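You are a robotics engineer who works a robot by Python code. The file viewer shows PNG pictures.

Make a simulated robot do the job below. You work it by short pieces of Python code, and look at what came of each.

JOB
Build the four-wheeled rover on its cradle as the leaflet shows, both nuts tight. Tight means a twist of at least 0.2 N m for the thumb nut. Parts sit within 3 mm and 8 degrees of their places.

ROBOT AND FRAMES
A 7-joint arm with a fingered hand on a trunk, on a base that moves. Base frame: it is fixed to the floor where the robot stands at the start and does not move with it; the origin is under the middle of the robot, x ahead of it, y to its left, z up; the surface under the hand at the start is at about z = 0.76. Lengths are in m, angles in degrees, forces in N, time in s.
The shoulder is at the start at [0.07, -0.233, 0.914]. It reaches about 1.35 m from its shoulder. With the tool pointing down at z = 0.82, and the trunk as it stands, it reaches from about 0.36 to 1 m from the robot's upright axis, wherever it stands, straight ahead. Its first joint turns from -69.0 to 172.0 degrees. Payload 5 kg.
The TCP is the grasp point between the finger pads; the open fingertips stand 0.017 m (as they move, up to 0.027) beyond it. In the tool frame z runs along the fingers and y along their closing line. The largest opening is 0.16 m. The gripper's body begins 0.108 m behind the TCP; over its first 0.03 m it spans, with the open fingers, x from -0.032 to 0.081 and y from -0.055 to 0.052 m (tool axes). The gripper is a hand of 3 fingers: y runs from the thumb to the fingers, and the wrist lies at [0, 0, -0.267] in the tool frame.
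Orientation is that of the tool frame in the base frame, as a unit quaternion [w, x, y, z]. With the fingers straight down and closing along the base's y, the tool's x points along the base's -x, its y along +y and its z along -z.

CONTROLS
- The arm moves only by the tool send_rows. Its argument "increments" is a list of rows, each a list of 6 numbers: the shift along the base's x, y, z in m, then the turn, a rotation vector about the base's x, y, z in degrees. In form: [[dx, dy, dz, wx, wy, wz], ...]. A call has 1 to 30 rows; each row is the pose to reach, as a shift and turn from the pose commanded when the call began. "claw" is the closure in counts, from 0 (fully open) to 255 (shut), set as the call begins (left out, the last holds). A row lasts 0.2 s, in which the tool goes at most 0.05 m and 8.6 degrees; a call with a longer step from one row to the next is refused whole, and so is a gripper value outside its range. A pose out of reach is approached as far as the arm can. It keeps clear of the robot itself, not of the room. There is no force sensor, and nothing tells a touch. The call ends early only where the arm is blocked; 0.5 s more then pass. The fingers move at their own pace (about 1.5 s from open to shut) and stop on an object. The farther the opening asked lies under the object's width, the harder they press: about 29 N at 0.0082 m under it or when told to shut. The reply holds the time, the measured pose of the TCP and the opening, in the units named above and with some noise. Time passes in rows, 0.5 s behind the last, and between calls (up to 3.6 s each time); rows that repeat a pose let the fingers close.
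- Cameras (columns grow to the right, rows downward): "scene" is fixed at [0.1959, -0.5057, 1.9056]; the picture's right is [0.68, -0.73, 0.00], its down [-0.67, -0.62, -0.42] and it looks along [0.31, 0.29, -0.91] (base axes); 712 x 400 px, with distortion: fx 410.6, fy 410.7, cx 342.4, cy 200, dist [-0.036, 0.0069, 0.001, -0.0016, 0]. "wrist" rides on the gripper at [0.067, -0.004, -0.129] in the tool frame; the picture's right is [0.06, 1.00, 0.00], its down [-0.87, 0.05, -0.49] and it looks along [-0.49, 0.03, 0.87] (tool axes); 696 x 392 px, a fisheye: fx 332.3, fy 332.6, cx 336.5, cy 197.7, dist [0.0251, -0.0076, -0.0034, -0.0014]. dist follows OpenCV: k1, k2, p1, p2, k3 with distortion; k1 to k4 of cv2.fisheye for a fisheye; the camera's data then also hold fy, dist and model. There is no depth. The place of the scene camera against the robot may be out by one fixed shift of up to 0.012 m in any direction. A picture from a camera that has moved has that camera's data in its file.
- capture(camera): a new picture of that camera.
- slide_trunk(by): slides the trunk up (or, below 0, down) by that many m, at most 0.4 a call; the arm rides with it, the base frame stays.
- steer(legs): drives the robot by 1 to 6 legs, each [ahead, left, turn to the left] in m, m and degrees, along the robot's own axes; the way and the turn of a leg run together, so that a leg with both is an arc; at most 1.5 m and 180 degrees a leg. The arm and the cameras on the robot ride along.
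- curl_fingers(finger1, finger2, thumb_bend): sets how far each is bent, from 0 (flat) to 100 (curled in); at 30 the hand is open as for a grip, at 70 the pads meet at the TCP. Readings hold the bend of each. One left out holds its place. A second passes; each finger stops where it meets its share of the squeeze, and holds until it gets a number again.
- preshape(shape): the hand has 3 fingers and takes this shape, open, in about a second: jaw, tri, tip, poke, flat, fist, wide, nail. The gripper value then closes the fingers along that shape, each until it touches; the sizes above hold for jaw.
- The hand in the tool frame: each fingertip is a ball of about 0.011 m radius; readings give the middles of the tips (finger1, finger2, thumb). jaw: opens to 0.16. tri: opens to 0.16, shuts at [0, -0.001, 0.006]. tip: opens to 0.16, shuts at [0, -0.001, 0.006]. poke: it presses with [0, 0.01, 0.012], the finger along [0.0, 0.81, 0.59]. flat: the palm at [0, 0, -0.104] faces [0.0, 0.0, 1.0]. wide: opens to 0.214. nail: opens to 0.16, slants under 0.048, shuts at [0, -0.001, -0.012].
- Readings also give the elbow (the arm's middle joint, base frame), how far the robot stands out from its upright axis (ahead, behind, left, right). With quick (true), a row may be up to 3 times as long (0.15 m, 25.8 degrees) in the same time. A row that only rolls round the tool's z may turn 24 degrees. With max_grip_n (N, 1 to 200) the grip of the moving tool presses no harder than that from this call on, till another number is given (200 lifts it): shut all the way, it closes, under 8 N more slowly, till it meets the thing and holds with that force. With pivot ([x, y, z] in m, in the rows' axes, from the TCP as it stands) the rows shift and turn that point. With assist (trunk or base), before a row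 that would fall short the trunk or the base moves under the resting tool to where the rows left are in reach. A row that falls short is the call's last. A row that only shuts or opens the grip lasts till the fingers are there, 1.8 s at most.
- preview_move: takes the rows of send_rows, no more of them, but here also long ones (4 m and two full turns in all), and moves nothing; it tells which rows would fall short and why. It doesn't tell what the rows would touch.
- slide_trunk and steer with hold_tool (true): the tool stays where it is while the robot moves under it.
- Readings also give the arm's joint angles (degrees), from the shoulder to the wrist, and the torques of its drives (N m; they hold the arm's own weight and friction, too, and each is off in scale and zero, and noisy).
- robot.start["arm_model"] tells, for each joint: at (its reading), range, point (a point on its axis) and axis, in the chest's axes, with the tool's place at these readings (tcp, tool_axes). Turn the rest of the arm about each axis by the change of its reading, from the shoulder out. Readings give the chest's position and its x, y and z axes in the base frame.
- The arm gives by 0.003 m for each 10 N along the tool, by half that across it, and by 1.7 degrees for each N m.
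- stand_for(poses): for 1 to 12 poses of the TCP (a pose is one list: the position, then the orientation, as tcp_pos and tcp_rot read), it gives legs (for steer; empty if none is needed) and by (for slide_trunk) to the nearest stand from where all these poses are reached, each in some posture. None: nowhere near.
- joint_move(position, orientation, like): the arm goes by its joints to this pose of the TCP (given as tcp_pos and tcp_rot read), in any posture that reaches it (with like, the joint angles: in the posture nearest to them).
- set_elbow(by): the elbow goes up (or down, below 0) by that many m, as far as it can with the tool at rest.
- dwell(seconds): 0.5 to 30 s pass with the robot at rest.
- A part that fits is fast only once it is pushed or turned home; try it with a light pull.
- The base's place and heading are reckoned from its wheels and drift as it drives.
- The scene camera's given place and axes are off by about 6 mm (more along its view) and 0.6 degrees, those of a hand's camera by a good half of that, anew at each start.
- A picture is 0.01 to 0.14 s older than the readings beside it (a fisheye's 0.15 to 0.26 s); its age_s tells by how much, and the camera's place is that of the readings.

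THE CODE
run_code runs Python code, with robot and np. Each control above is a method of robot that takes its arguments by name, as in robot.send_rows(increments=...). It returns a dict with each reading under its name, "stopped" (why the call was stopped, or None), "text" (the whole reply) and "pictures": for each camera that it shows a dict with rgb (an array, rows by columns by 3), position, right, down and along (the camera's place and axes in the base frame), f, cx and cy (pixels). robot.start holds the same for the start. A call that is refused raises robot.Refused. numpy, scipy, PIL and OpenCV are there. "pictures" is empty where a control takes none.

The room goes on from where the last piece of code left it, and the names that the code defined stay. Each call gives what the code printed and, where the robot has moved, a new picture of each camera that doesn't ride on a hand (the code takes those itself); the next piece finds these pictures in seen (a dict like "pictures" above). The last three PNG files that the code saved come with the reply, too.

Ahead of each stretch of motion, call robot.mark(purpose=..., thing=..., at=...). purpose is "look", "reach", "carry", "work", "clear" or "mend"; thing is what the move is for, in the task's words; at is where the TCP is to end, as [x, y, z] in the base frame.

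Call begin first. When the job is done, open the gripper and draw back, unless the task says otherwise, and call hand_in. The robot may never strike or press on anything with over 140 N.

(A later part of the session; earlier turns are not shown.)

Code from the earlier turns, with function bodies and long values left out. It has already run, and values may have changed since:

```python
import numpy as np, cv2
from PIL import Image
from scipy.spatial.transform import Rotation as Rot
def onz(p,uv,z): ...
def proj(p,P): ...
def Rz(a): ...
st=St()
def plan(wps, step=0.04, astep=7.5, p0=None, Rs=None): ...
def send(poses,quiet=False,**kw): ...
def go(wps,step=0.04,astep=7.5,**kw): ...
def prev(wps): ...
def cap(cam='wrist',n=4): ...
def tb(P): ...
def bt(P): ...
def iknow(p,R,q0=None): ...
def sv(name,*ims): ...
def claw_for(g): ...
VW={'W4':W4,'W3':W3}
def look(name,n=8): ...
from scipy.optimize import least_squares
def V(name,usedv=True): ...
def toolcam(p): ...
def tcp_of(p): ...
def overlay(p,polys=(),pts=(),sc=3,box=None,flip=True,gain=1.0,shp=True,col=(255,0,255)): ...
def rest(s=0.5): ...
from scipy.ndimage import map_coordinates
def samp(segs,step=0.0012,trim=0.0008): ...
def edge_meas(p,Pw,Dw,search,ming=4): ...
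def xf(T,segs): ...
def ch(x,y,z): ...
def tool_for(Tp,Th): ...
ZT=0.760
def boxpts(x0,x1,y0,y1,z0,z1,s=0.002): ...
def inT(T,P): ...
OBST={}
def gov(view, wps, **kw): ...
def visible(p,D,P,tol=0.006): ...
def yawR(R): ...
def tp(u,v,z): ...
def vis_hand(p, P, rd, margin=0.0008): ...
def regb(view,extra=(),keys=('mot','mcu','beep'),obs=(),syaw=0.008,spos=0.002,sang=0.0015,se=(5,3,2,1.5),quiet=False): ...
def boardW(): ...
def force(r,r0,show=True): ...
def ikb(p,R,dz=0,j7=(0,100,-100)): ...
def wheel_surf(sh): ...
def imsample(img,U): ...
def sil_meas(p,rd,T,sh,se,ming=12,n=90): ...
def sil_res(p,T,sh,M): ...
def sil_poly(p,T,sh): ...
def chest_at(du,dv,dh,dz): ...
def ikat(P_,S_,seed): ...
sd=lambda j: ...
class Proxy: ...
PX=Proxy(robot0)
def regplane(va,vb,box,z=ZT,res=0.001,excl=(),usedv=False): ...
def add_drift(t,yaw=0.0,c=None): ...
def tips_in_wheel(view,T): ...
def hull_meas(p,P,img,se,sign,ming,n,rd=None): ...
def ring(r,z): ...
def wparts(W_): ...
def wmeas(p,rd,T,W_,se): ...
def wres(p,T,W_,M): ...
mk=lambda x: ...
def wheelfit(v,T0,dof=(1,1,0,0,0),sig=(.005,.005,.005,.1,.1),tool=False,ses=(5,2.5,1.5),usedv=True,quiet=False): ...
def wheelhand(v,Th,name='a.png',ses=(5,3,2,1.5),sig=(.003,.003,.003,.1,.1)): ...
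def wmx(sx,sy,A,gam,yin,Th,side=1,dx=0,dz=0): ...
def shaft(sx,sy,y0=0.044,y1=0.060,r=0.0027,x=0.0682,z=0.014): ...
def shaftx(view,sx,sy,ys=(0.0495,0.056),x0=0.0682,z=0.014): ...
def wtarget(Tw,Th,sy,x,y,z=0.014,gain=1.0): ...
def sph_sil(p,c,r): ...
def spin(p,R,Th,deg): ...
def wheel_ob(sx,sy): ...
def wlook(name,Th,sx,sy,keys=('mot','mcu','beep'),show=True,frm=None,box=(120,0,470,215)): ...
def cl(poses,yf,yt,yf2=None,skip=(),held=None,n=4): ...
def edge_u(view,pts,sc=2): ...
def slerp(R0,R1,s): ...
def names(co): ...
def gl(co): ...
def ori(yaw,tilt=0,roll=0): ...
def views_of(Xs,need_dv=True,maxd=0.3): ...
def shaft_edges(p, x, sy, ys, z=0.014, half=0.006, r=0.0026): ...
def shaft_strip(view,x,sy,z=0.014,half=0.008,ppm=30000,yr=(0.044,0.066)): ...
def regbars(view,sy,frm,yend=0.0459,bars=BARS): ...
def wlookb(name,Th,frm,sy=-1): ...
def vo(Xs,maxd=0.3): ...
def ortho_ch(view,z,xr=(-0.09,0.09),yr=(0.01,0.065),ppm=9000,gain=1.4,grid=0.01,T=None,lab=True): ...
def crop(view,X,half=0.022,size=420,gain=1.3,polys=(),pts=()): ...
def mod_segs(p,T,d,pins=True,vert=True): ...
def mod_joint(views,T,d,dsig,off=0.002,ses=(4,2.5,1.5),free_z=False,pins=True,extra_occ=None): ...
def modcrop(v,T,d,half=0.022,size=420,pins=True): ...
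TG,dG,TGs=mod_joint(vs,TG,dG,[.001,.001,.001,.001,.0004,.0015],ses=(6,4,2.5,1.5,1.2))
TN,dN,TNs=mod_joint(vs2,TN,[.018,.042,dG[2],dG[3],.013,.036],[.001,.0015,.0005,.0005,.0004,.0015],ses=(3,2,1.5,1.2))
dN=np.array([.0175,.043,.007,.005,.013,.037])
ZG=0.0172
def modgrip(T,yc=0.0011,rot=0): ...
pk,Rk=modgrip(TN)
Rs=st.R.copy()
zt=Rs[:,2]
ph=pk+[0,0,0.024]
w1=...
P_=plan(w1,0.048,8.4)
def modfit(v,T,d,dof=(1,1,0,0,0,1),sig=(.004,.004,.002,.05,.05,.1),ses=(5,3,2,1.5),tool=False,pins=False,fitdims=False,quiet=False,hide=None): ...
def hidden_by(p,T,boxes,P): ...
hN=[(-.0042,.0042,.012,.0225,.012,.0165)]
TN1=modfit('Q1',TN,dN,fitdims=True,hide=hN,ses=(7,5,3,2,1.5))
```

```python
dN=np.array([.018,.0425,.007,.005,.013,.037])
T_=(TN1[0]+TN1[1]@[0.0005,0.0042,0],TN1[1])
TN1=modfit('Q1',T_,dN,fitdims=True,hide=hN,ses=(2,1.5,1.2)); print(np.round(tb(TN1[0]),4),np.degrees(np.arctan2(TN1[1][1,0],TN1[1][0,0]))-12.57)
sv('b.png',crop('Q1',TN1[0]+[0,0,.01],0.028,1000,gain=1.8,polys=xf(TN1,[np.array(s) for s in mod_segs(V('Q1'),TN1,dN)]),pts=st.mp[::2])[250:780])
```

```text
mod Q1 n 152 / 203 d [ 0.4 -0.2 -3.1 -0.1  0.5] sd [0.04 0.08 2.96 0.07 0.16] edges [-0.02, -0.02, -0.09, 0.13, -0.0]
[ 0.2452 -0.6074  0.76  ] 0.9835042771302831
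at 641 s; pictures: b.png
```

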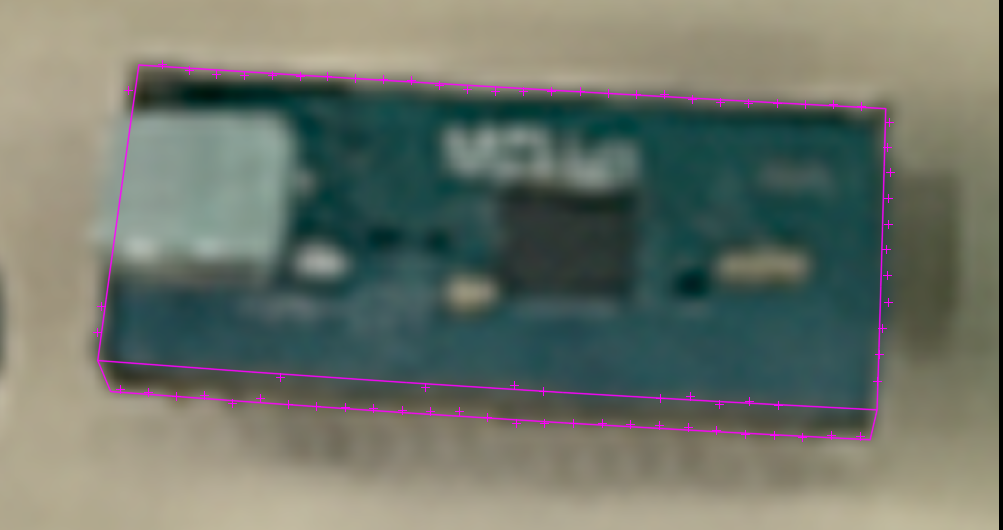

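```python
dN=np.array([.0179,.043,.007,.005,.013,.037])
pk,Rk=modgrip(TN1)
PX.mark(purpose='reach',thing='Nano (MCU module)',at=pk.tolist())
gov('Q1',[(pk+[0,0,0.009],Rk,0.01),(pk+[0,0,0.0012],Rk,0.004)]); rest(); look('Q2')
def intool(view,T):
    t,Rv=tcp_of(V(view)); Th=(Rv.T@(T[0]-t),Rv.T@T[1]); e=Rot.from_matrix(np.diag([-1.,1.,-1.])@Th[1]).as_rotvec()
    print('  in tool',np.round(Th[0]*1000,1),'rot',np.round(np.degrees(e),1)); return Th
TN2=modfit('Q2',TN1,dN,dof=(1,1,1,0,0,1),hide=hN,ses=(4,2,1.5,1.2)); ThN=intool('Q2',TN2); print(st.last['fingertips'])
sv('b.png',crop('Q2',TN2[0]+[0,0,.01],0.045,1100,gain=1.8,polys=xf(TN2,[np.array(s) for s in mod_segs(V('Q2'),TN2,dN)]),pts=st.mp[::2])[250:850])
```

```text
t 641.9 tcp [0.3611, -0.5489, 0.779] err mm [ 1.3 -0.1 -1.5] deg [-0.   0.3  0.4] gap 0.0506 stopped None
 mod Q2 n 163 / 203 d [-0.6 -0.3  0.7 -2.6] sd [0.17 0.08 0.36 2.77] edges [0.05, -0.14, 0.06, 0.12, -0.06]
  in tool [ 1.6  0.9 18.2] rot [-0.1  0.  -0.2]
[[0.0148, 0.0361, 0.0068], [-0.0148, 0.0364, 0.0057], [0.0, -0.0371, 0.0055]]
at 642 s; pictures: scene, b.png
```

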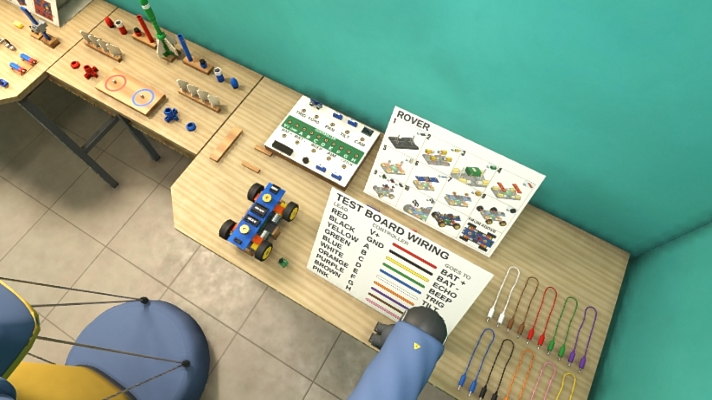

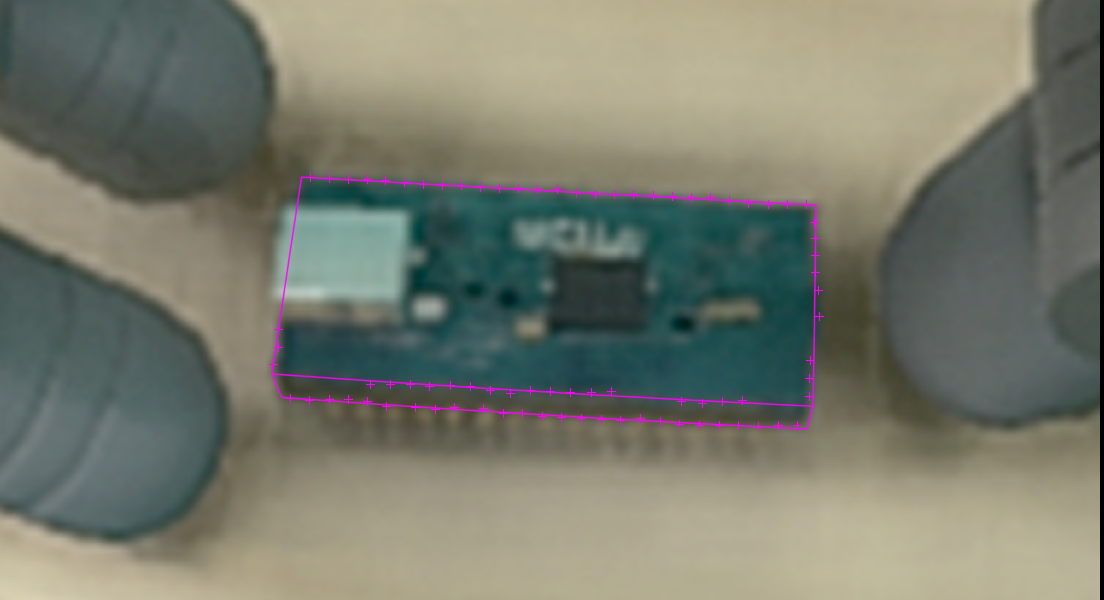

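```python
pc=st.p+st.R@np.array([0.0014,0,0.0011])
send([(pc,st.R.copy())]*2,quiet=True)
send([(pc,st.R.copy())]*3,claw=claw_for(0.033),max_grip_n=12); print(st.last['fingertips']); look('Q3')
ThN=modfit('Q3',(ThN[0]-[0.0014,0,0.0011],ThN[1]),dN,dof=(1,1,1,0,0,1),tool=True,hide=hN,ses=(4,2,1.5,1.2))
def showT(Th): print('  in tool',np.round(Th[0]*1000,1),'rot',np.round(np.degrees(Rot.from_matrix(np.diag([-1.,1.,-1.])@Th[1]).as_rotvec()),1))
def tcrop(v,Th,d,half=0.04,size=1100,name='b.png',gain=1.8,rows=(250,850)):
    t,Rv=tcp_of(V(v)); T=(t+Rv@Th[0],Rv@Th[1]); sv(name,crop(v,T[0]+T[1]@[0,0,.01],half,size,gain=gain,polys=xf(T,[np.array(s) for s in mod_segs(V(v),T,d)]),pts=st.mp[::3])[rows[0]:rows[1]])
showT(ThN); tcrop('Q3',ThN,dN)
```

```text
t 644.3 tcp [0.3597, -0.5492, 0.7786] err mm [ 1.3 -0.1 -0.8] deg [-0.   0.3  0.4] gap 0.0365 stopped None
[[0.0152, 0.0289, 0.0063], [-0.0153, 0.0278, 0.006], [0.0003, -0.0296, 0.0039]]
 mod Q3 n 131 / 203 d [-0.8  0.3  1.3  2.3] sd [0.21 0.23 0.44 2.84] edges [0.2, 0.04, 0.01, 0.05, -0.02]
  in tool [ 1.   1.1 15.8] rot [-0.1  0.  -0.1]
at 644 s; pictures: scene, b.png
```

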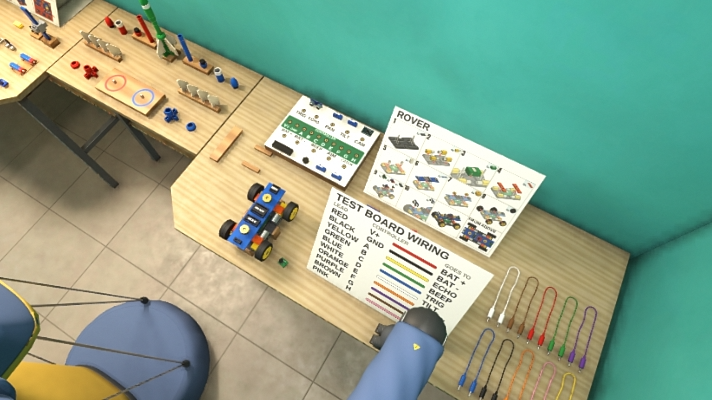

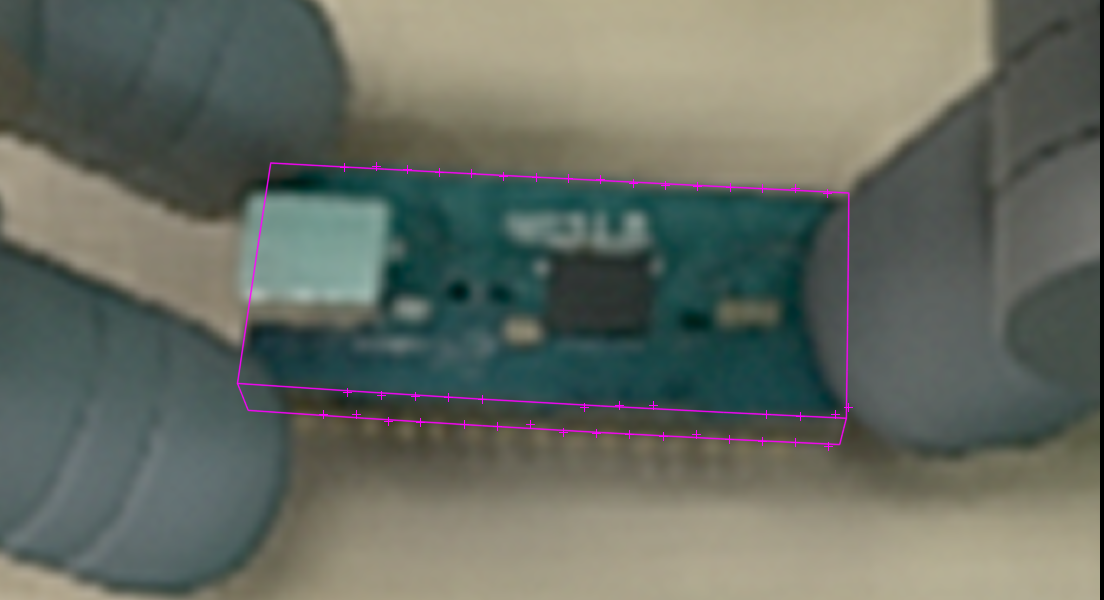

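```python
def tex_pts(d,inset=0.0012,step=0.0004,ylim=None):
    ylim=ylim or (-d[1]/2+inset,d[1]/2-inset)
    X,Y=np.meshgrid(np.arange(-d[0]/2+inset,d[0]/2-inset,step),np.arange(ylim[0],ylim[1],step)); return np.stack([X.ravel(),Y.ravel(),np.full(X.size,d[2]+d[3])],1),X.shape
def samp_im(p,Pw,sig=0.5):
    g=cv2.GaussianBlur(p['rgb'].astype(np.float32),(0,0),sig); uv=proj(p,Pw); return np.stack([map_coordinates(g[...,c],uv[:,::-1].T,order=1,mode='nearest') for c in range(3)],-1)
def hp_(F,shape):
    F=np.log(F.reshape(*shape,3)+15).astype(np.float32); F=F-cv2.GaussianBlur(F,(0,0),6); return F.reshape(-1,3)
def modtrack(v,Th,ref,Thr,d,ylim=None,dof=(1,1,1,0,0,1),sig=(.002,.002,.002,.05,.05,.05),search=0.0016):
    P,shape=tex_pts(d,ylim=ylim); pr=toolcam(VW[ref]); p=toolcam(VW[v]); idx=np.where(dof)[0]; sg=np.array(sig)[idx]; cz=np.array([0,0,d[2]+d[3]])
    F0=hp_(samp_im(pr,inT(Thr,P)),shape); F0/=F0.std(); g=cv2.GaussianBlur(p['rgb'].astype(np.float32),(0,0),0.5)
    def TT(x):
        e=np.zeros(6); e[idx]=x; Q=Th[1]@Rot.from_rotvec(e[3:]).as_matrix(); return (Th[0]+Th[1]@(cz+e[:3])-Q@cz,Q)
    def res(x):
        uv=proj(p,inT(TT(x),P)); F=hp_(np.stack([map_coordinates(g[...,c],uv[:,::-1].T,order=1,mode='nearest') for c in range(3)],-1),shape); e=(F/F.std()-F0).ravel()/0.6
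        return np.r_[0.12*np.sign(e)*np.sqrt(np.log1p(e*e)),x/sg]
    best=None
    for a in np.arange(-search,search+1e-9,0.0008):
        for b in np.arange(-search,search+1e-9,0.0008):
            x=np.zeros(len(idx)); x[:2]=a,b; c_=(res(x)**2).sum()
            if best is None or c_<best[0]: best=(c_,x)
    s=least_squares(res,best[1],x_scale=sg,diff_step=None,jac='3-point' if False else '2-point',method='lm') if False else least_squares(lambda y:res(y*sg),best[1]/sg+1e-3,diff_step=None,jac=lambda y:np.stack([(res((y+0.03*e)*sg)-res((y-0.03*e)*sg))/0.06 for e in np.eye(len(y))],1),max_nfev=25)
    x=s.x*sg; print(' track',v,'cost',round(float((s.fun**2).sum()),1),'d',np.round(x*1000,2),'sd',np.round(np.sqrt(np.diag(np.linalg.inv(s.jac.T@s.jac)))*sg*1000,2)); T=TT(x); showT(T); return T
ThN2=intool('Q2',TN2); NY=(-0.016,0.019)
ThN3=modtrack('Q3',(ThN2[0]-[0.0012,0,0.0004],ThN2[1]),'Q2',ThN2,dN,NY)
PX.mark(purpose='carry',thing='Nano, to the MCU socket',at=ch(-0.02,0,0.085).tolist())
go([(st.p+[0,0,0.016],None,0.008),(st.p+[0,0,0.04],None)]); rest(); look('Q4')
ThN4=modtrack('Q4',ThN3,'Q2',ThN2,dN,NY); modtrack('Q4',ThN3,'Q3',ThN3,dN,NY,dof=(1,1,1,1,1,1)); st.mp=st.mp[:0]; tcrop('Q4',ThN4,dN)
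```

```text
in tool [ 1.6  0.9 18.2] rot [-0.1  0.  -0.2]
 track Q3 cost 34.4 d [-0.16  0.63  1.07  1.11] sd [0.45 0.12 0.91 6.87]
  in tool [ 0.6  1.5 16.7] rot [-0.1  0.  -0.1]
t 645.4 tcp [0.3578, -0.5503, 0.8176] err mm [-0.6 -1.2 -1.8] deg [-0.1  0.2  0.4] gap 0.0365 stopped None
 track Q4 cost 38.3 d [-0.03 -0.19 -0.4  -5.84] sd [0.46 0.13 0.92 6.27]
  in tool [ 0.6  1.3 17.1] rot [-0.1  0.  -0.5]
 track Q4 cost 37.8 d [ 0.11 -0.12 -0.68 16.34 28.7  -5.81] sd [ 0.47  0.13  0.97 31.98 28.16 15.92]
  in tool [ 0.8  1.6 17.4] rot [ 0.8  1.7 -0.5]
at 646 s; pictures: scene, b.png
```

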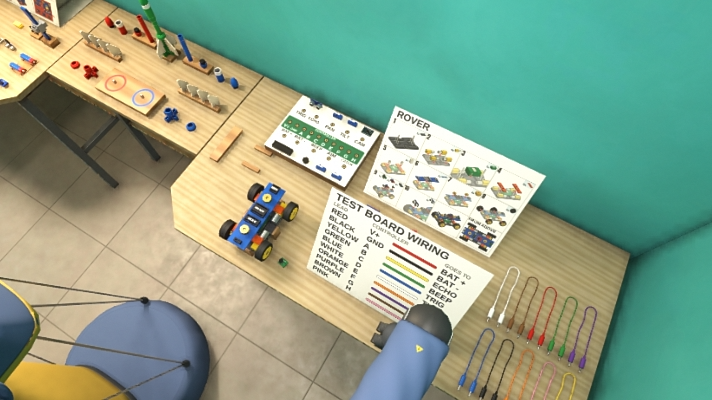

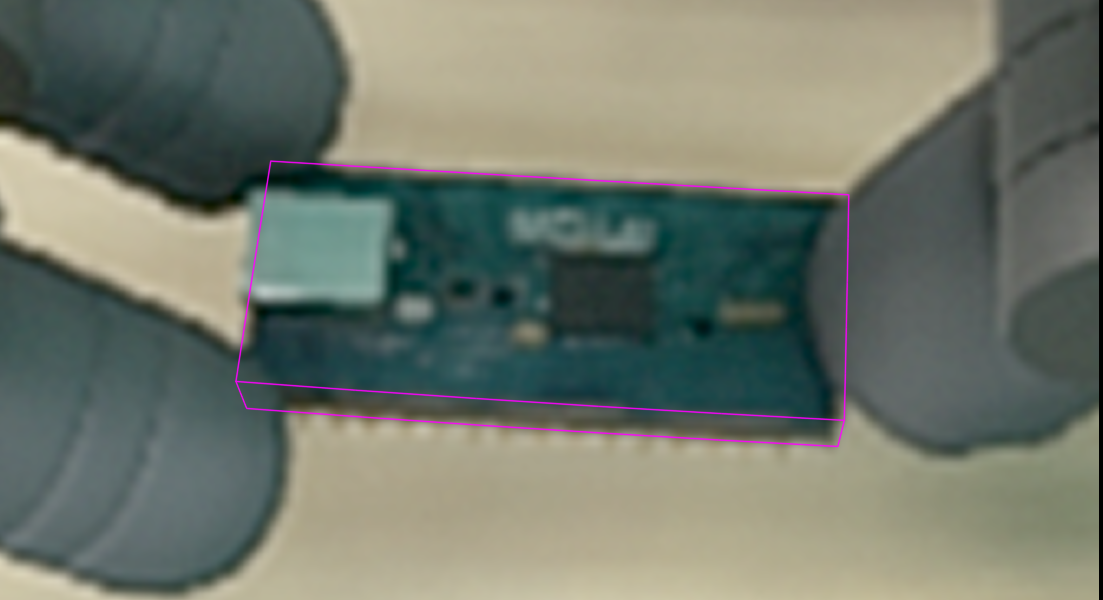

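```python
OBST.pop('nano',None)
ZS=0.0639
def seatT(x,h,y=0.0): return (ch(x,y,ZS+h),st.CH[1].copy())
ThN=(np.array([0.0004,0.0013,0.0176]),ThN4[1])
pm,Rm=tool_for(seatT(-0.0199,0.007),ThN); ps_,_=tool_for(seatT(-0.0199,-0.007),ThN)
print(cl((ps_,Rm),0.0285,0.030,n=5))
heldN=inT(ThN,np.array([[x,y,z] for x in(-.009,.009) for y in np.linspace(-.0215,.0215,7) for z in(0,.012)]))
wps=[(tp(0.245,-0.52,0.875),Rm),(tp(0.26,-0.27,0.915),Rm),(pm+[0,0,0.028],Rm),(pm,Rm,0.011)]
P_=plan(wps,0.048,8.4); print(cl(P_,0.0285,0.030,held=heldN,n=4),len(P_)); rr=prev(wps+[(ps_,Rm)])
if 'every row is in reach' in rr:
    PX.mark(purpose='carry',thing='Nano, to the MCU socket',at=pm.tolist())
    send(P_); rest(); look('Q5'); print(st.last['joint angles'])
    sv('a.png',overlay(V('Q5'),boardW(),sc=2.4,gain=1.4))
```

```text
[('sock', -2.3, 'f1tip'), ('pcb', 2.4, 'f2tip'), ('nutN', 9.6, 'f1tip'), ('spN', 18.9, 'f1tip'), ('studs', 19.8, 'f1tip')]
[('sock', 6.7, 'held'), ('nutN', 11.2, 'held'), ('pcb', 15.2, 'held'), ('studs', 22.2, 'held')] 16
every row is in reach
fingertips at the last pose, as now bent (base frame): [[0.318, -0.021, 0.868], [0.347, -0.015, 0.868], [0.345, -0.074, 0.87]]
t 649.4 tcp [0.3383, -0.0408, 0.8879] err mm [ 3.5  0.9 -1.3] deg [-0.3  0.2 -0.1] gap 0.0329 stopped None
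[93.9, 58.0, -111.5, 121.3, -73.4, -7.8, 61.5]
at 650 s; pictures: scene, a.png
```

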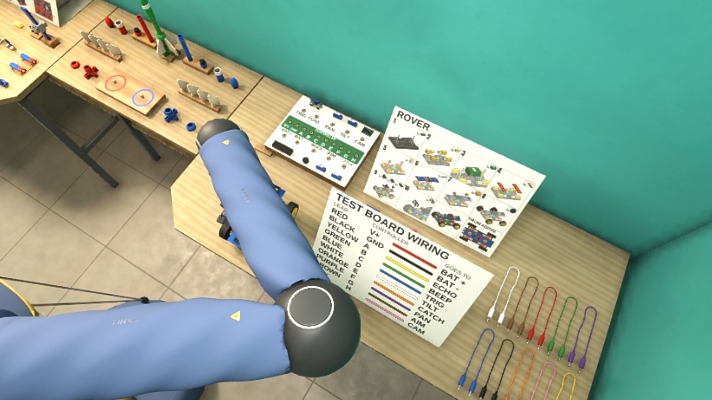

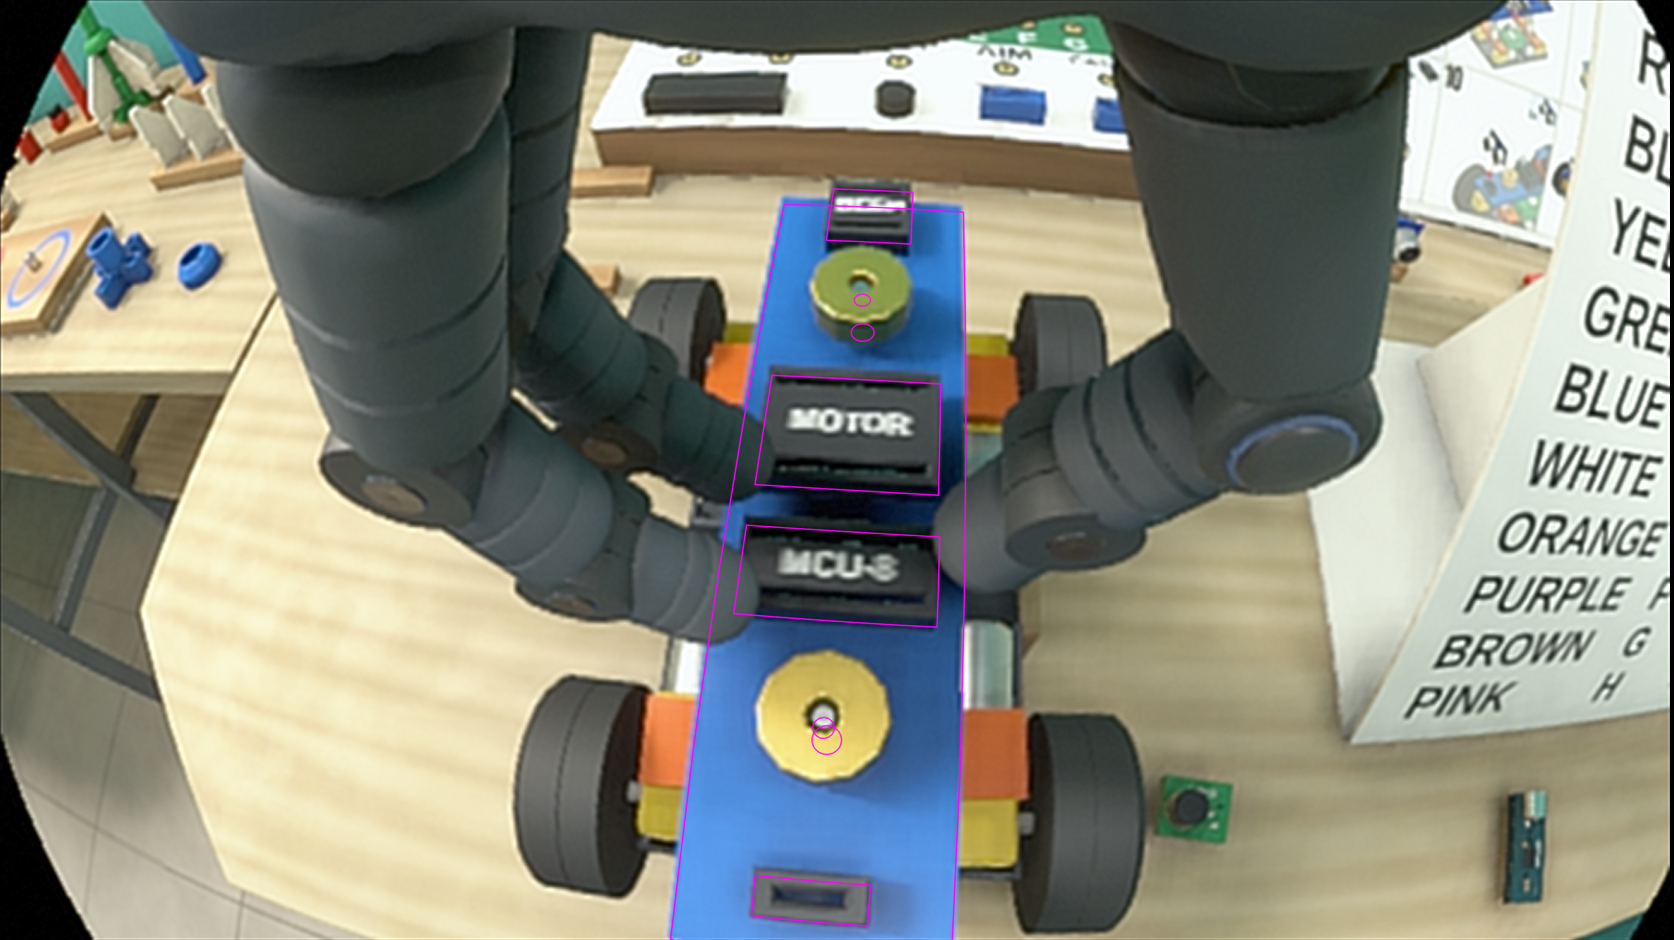

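```python
p=V('Q5'); uv=np.array([696-1525/2.4,392-848/2.4]); XN=onz(p,uv,ZT+0.008); print(tb(XN))
look('Q5b',n=16)
sv('a.png',crop('Q5b',XN,0.035,900,gain=1.6),crop('Q5b',TG[0]+[0,0,.01],0.035,500,gain=1.6))
c=cap('scene',8); print(proj(c,XN))
```

```text
[ 0.25847493 -0.36804046  0.768     ]
[322.20045779 298.94033245]
at 650 s; pictures: a.png
```

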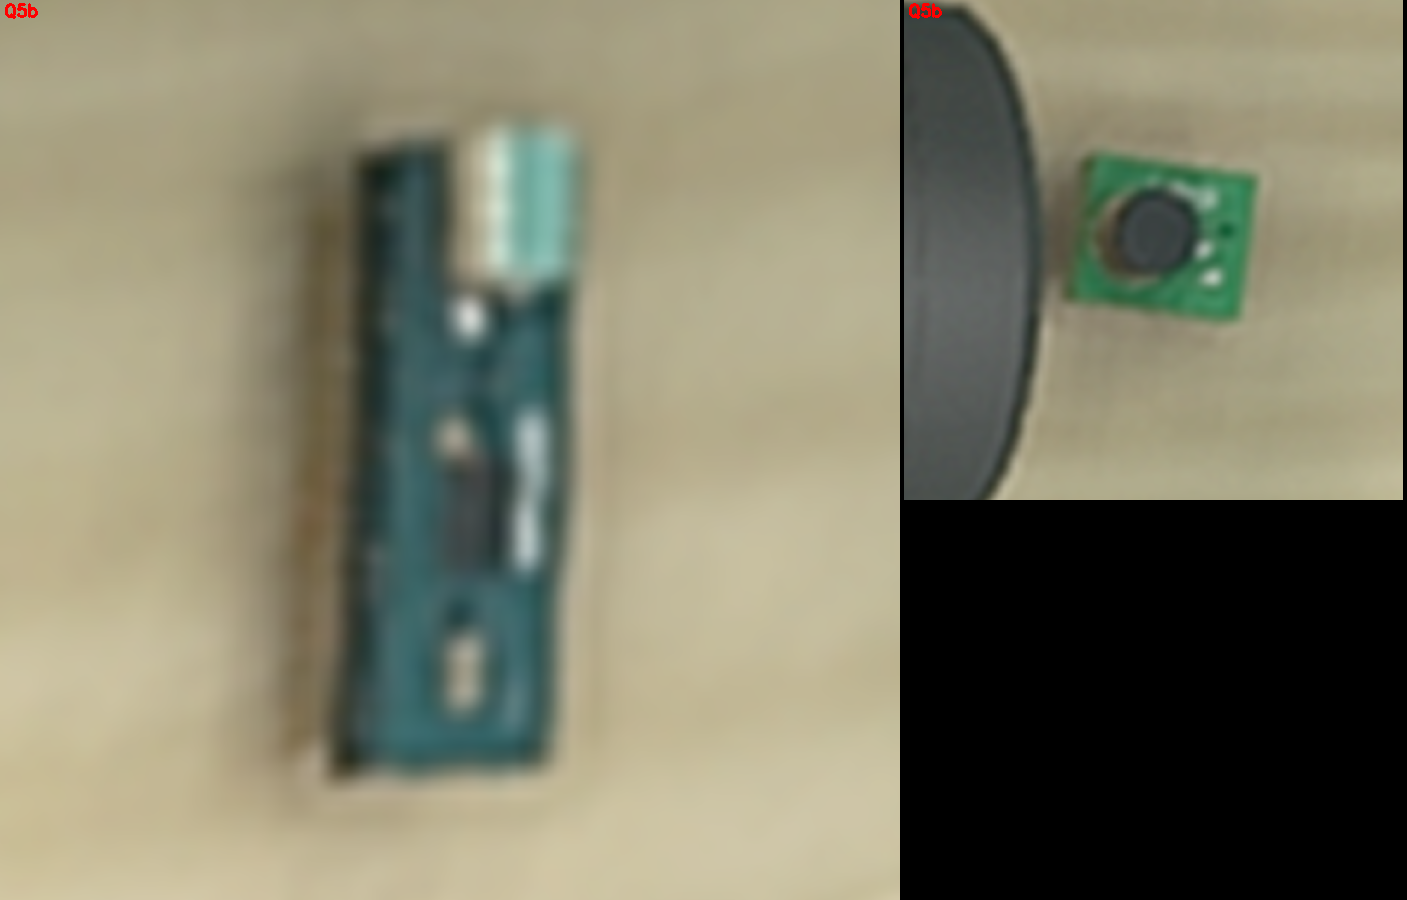

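```python
regb('Q5b'); print(st.rx['Q5b'])
T_=(np.r_[XN[:2],ZT],Rz(12.57-90))
for it in range(2): T_=modfit('Q5b',T_,dN,hide=hN,ses=(6,4,2,1.5) if it==0 else (2,1.5))
TN=T_; print(np.round(tb(TN[0]),4),np.degrees(np.arctan2(TN[1][1,0],TN[1][0,0]))-12.57)
sv('a.png',crop('Q5b',XN,0.035,700,gain=1.6,polys=xf(TN,[np.array(s) for s in mod_segs(V('Q5b'),TN,dN)])))
for g in(0.044,0.048):
  for roll in(0,3):
    pk,Rk=modgrip(TN,yc=0.0011,rot=180); Q=Rot.from_rotvec(Rk[:,0]*np.radians(-roll)).as_matrix(); Rr_=Q@Rk
    print(g,roll,np.round(Rr_[:,2],2),cl((pk,Rr_),g/2+0.011,g/2+0.012,n=2))
pk,Rk=modgrip(TN,rot=180); print(iknow(pk,Rk,[60,80,-90,100,-60,0,-60]))
pm,Rm=modgrip(seatT(-0.0199,0),rot=180); print(iknow(pm,Rm,[70,65,-100,115,-60,0,-140]),st.last["joints allow a turn about the tool's z of"])
```

```text
regb Q5b n 358 / 412 med 0.19 dv [-1.4 -0.2 -2.5] [-0.   -0.1  -0.01 -0.19]
[-1.35471271e-03 -4.93269310e-04 -2.54261741e-03 -5.74275524e-05
 -1.69625944e-03 -1.16864999e-04 -3.31050510e-03]
 mod Q5b n 190 / 225 d [  -2.9   -2.5 -178.1] sd [0.08 0.1  6.39] edges [0.21, -0.13, -0.7, -0.12, 0.25, 0.01]
 mod Q5b n 188 / 225 d [ 0. -0. -1.] sd [0.08 0.1  6.38] edges [0.22, -0.13, -0.71, -0.11, 0.24, 0.01]
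[ 0.2559 -0.3652  0.76  ] -100.25918770541207
0.044 0 [ 0.  0. -1.] [('table', 0.7, 'f1tip'), ('card', 5.2, 'thtip')]
0.044 3 [-0.05 -0.   -1.  ] [('table', -1.1, 'thtip'), ('card', 2.6, 'thprox')]
0.048 0 [ 0.  0. -1.] [('table', 0.7, 'f1tip'), ('card', 3.7, 'thtip')]
0.048 3 [-0.05 -0.   -1.  ] [('table', -1.2, 'thtip'), ('card', 1.8, 'thprox')]
(array([ 66.,  80., -93., 109., -66., -12., -54.]), np.True_, np.float64(0.106))
Traceback (most recent call last):
  File "code378", line 11, in <module>
    pm,Rm=modgrip(seatT(-0.0199,0),rot=180); print(iknow(pm,Rm,[70,65,-100,115,-60,0,-140]),st.last["joints allow a turn about the tool's z of"])
                                                                                            ~~~~~~~^^^^^^^^^^^^^^^^^^^^^^^^^^^^^^^^^^^^^^^^^^^^^
KeyError: "joints allow a turn about the tool's z of"
at 650 s; pictures: a.png
```

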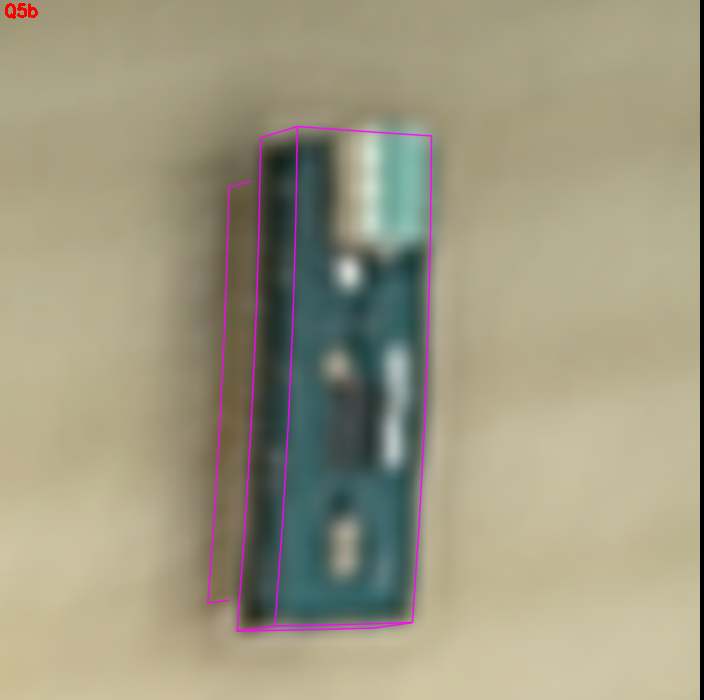

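```python
edge_u('Q1',[(150,283),(560,297),(700,304),(880,319)]); edge_u('Q5b',[(1352,743),(1500,739),(1620,731)],2.4)
pm,Rm=modgrip(seatT(-0.0199,0),rot=180); print(iknow(pm,Rm,[70,65,-100,115,-60,0,-140]))
Image.fromarray(np.concatenate([ortho_ch('Q5b',0.0639,xr=(-0.105,0.04),yr=(-0.03,0.03),ppm=11000,gain=2.0,grid=0.005)],0)).save('a.png')
Image.fromarray(np.concatenate([ortho_ch('Q5b',0.0639,xr=(0.04,0.11),yr=(-0.03,0.03),ppm=11000,gain=2.0,grid=0.005)],0)).save('b.png')
print(np.round(st.CH[1].T@(V('Q5b')['position']-st.CH[0])*1000,1))
```

```text
Q1 [[0.3075, -0.342], [0.3085, -0.5526], [0.3097, -0.6004], [0.3102, -0.6603]]
Q5b [[0.3047, -0.2892], [0.3019, -0.3655], [0.2984, -0.4491]]
(array([  99.,   56., -119.,  121.,  -68.,   -7., -117.]), np.True_, np.float64(0.185))
[-85.5 -10.4 220.3]
at 650 s; pictures: a.png, b.png
```

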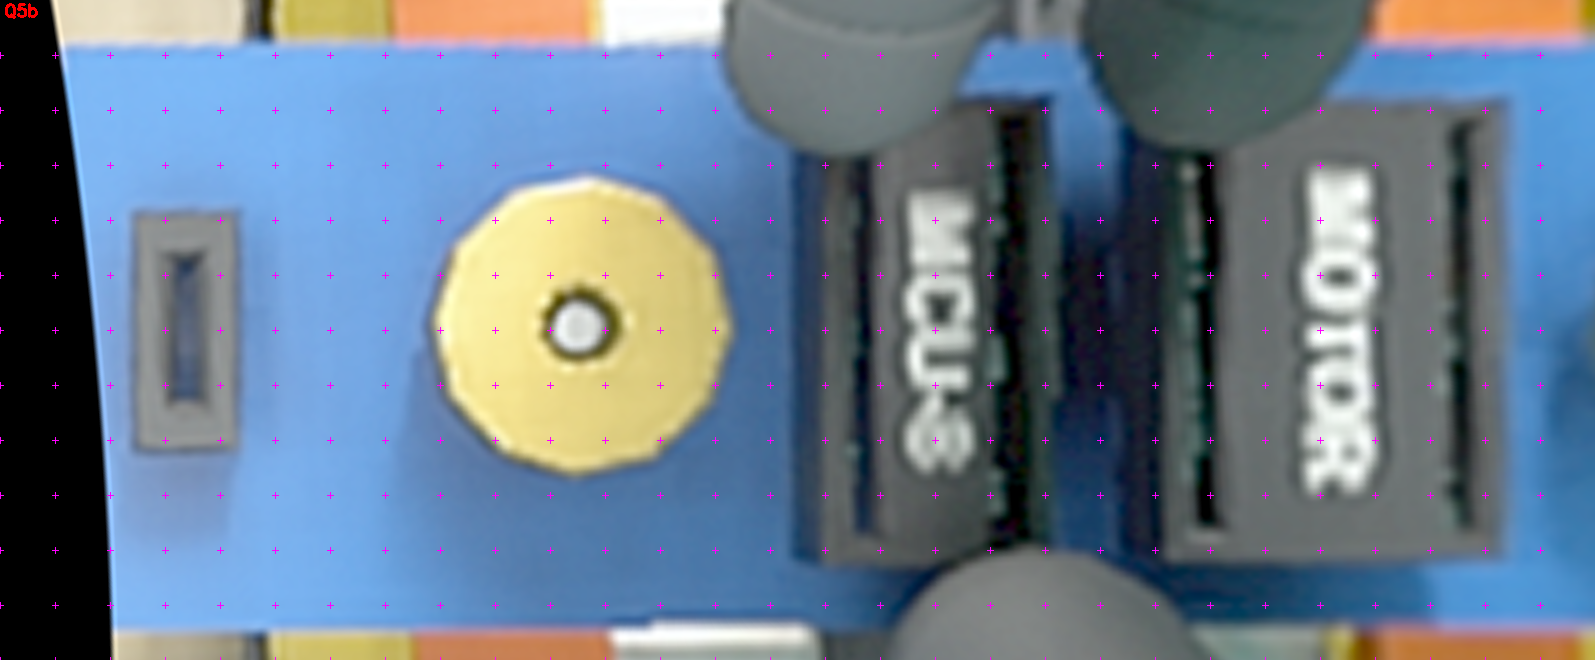

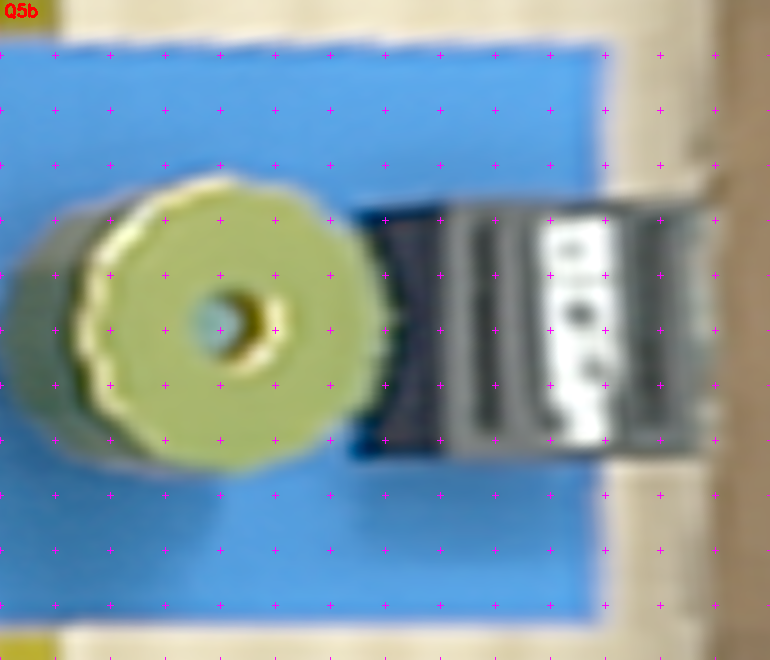

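```python
pk,Rk=modgrip(TN,rot=180,yc=0.0011); Rs=st.R.copy()
ph=pk+[0,0,0.024]
wps=[(st.p+[0,0,0.02],Rs),(tp(0.27,-0.24,0.905),slerp(Rs,Rk,0.6)),(ph+[0,0,0.04]-0.004*st.CH[1][:,0],Rk),(ph,Rk,0.02)]
P_=plan(wps,0.048,12); print(cl(P_,0.0345,0.0355,n=4),len(P_)); P_=plan(wps,0.048,8.4); rr=prev(wps+[(pk,Rk)])
if 'every row is in reach' in rr:
    PX.mark(purpose='mend',thing='Nano that slipped, picked up again',at=pk.tolist())
    send(P_,claw=claw_for(0.047)); rest(); look('Q6'); print(st.last['joint angles'],st.last['fingertips'])
    sv('a.png',overlay(V('Q6'),xf(TN,[np.array(s) for s in mod_segs(V('Q6'),TN,dN)])+[np.array([tp(0.305,v,ZT) for v in np.linspace(-0.29,-0.45,8)]),np.array([tp(0.305,-0.286,ZT),tp(0.46,-0.286,1.029)])],sc=2,gain=1.3))
```

```text
[('card', 16.9, 'thtip'), ('nutN', 20.3, 'f1tip'), ('studs', 22.3, 'f1tip'), ('table', 24.7, 'f1tip')] 11
every row is in reach
fingertips at the last pose, as now bent (base frame): [[0.301, -0.328, 0.77], [0.3, -0.298, 0.77], [0.355, -0.311, 0.771]]
t 653.3 tcp [0.3248, -0.3065, 0.7995] err mm [ 1.2  1.4 -1.7] deg [0.  0.  0.3] gap 0.0465 stopped None
[93.0, 80.1, -120.9, 111.1, -63.4, -9.7, -51.1] [[0.015, 0.0342, 0.0057], [-0.0149, 0.0342, 0.0063], [-0.0003, -0.0355, 0.0045]]
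at 654 s; pictures: scene, a.png
```

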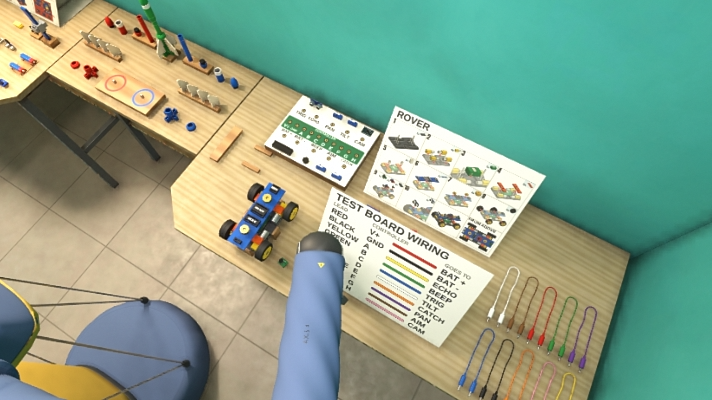

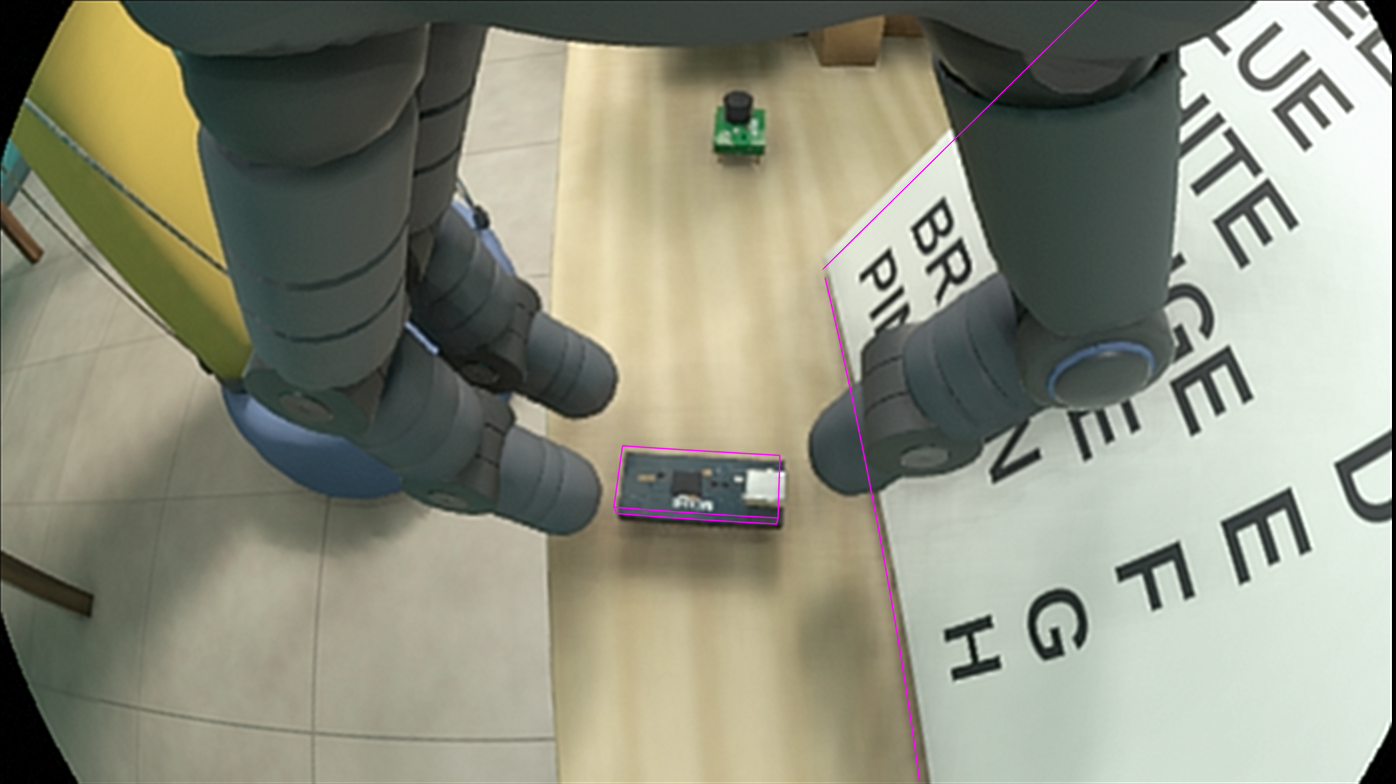

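```python
T_=(TN[0]+TN[1]@[0,0.001,0]+V('Q6')['down']*[1,1,0]*-0.0015,TN[1])
TN1=modfit('Q6',T_,dN,hide=hN,ses=(3,2,1.5,1.2)); print(np.round(tb(TN1[0]),4),np.degrees(np.arctan2(TN1[1][1,0],TN1[1][0,0]))-12.57)
sv('a.png',crop('Q6',TN1[0]+[0,0,.01],0.028,800,gain=1.8,polys=xf(TN1,[np.array(s) for s in mod_segs(V('Q6'),TN1,dN)]),pts=st.mp[::2])[180:640])
pk,Rk=modgrip(TN1,rot=180,yc=0.0011); print(cl((pk,Rk),0.0342,0.0355,n=3))
```

```text
mod Q6 n 184 / 203 d [0.5 0.  3.5] sd [0.03 0.08 2.55] edges [-0.05, 0.48, 0.29, -0.12, -0.03]
[ 0.2567 -0.3672  0.76  ] -100.06026644658607
[('table', 0.7, 'f1tip'), ('card', 3.5, 'thtip'), ('green', 115.6, 'f2tip')]
at 654 s; pictures: a.png
```

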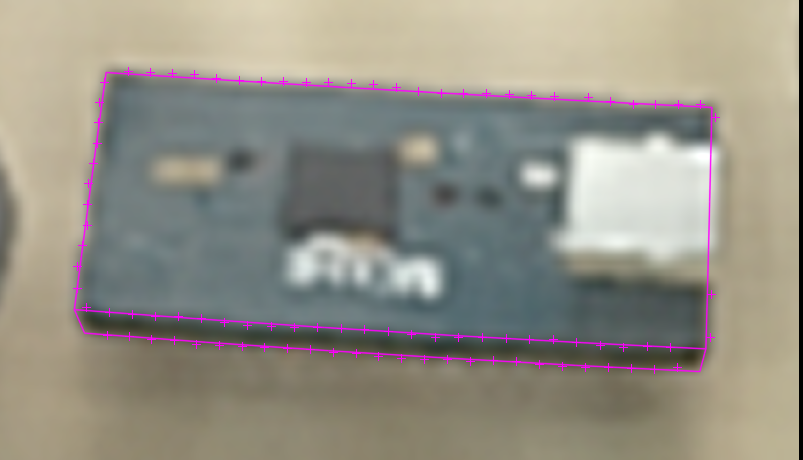

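```python
gov('Q6',[(pk+[0,0,0.009]-0.001*st.CH[1][:,0],Rk,0.01),(pk+[0,0,0.0005]-0.0005*st.CH[1][:,0],Rk,0.004)]); rest(); look('Q7'); r0=dict(st.last)
def showT(Th):
    y=np.degrees(np.arctan2(-Th[1][1,0],-Th[1][0,0])); base=Rz(180*round(y/180)) 
    print('  in tool',np.round(Th[0]*1000,1),'yaw',round(y,1),'up',np.round(np.degrees(Th[1][:2,2]),1))
def intool(view,T):
    t,Rv=tcp_of(V(view)); Th=(Rv.T@(T[0]-t),Rv.T@T[1]); showT(Th); return Th
TN2=modfit('Q7',TN1,dN,dof=(1,1,1,0,0,1),hide=hN,ses=(4,2,1.5,1.2)); ThN2=intool('Q7',TN2)
tcrop('Q7',ThN2,dN,half=0.05,rows=(200,850))
```

```text
t 655.0 tcp [0.3248, -0.3124, 0.7785] err mm [ 2.4 -1.1 -0.7] deg [-0.2 -0.1  0.4] gap 0.0466 stopped None
 mod Q7 n 184 / 203 d [ 0.4 -0.3  1.6  1.2] sd [0.17 0.09 0.36 2.41] edges [0.08, -0.27, 0.13, 0.05, -0.14]
  in tool [-1.2  0.6 16.9] yaw -179.9 up [ 0.1 -0.1]
at 655 s; pictures: scene, b.png
```

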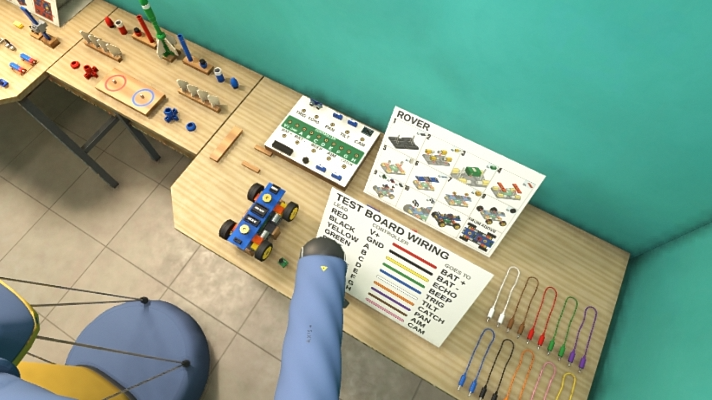

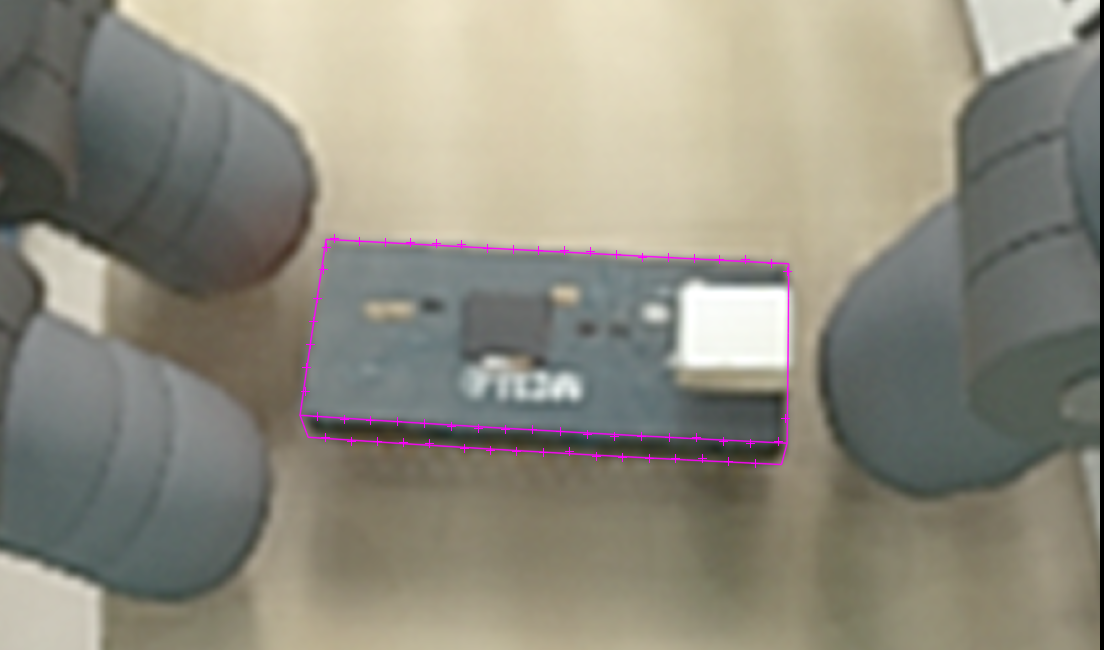

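```python
pc=st.p+st.R@np.array([-0.0015,0,0.003])
send([(st.p+st.R@np.array([-0.0015,0,0.001]),st.R.copy()),(pc,st.R.copy()),(pc,st.R.copy())]); force(st.last,r0); print(st.last['fingertips']); look('Q8')
ThN3=modfit('Q8',(ThN2[0]-[-0.0015,0,0.002],ThN2[1]),dN,dof=(1,1,1,0,0,1),tool=True,hide=hN,ses=(4,2,1.5,1.2)); showT(ThN3)
tcrop('Q8',ThN3,dN,half=0.05,rows=(200,850))
```

```text
t 656.1 tcp [0.3238, -0.3108, 0.7784] err mm [ 1.4 -1.   2.2] deg [-0.3 -0.   0.4] gap 0.0476 stopped None
  F(chassis axes) [ 1.7  1.  -8.6] resid [-0.28  0.4   0.13  0.04  0.02  0.   -0.03]
[[0.015, 0.0342, 0.0057], [-0.0149, 0.0342, 0.0063], [-0.0003, -0.0355, 0.0045]]
 mod Q8 n 184 / 203 d [-0.3 -0.4 -1.5 -0.9] sd [0.17 0.09 0.37 2.29] edges [0.03, -0.36, 0.05, 0.06, -0.11]
  in tool [-0.   1.  16.4] yaw -179.9 up [ 0.1 -0.1]
at 656 s; pictures: scene, b.png
```

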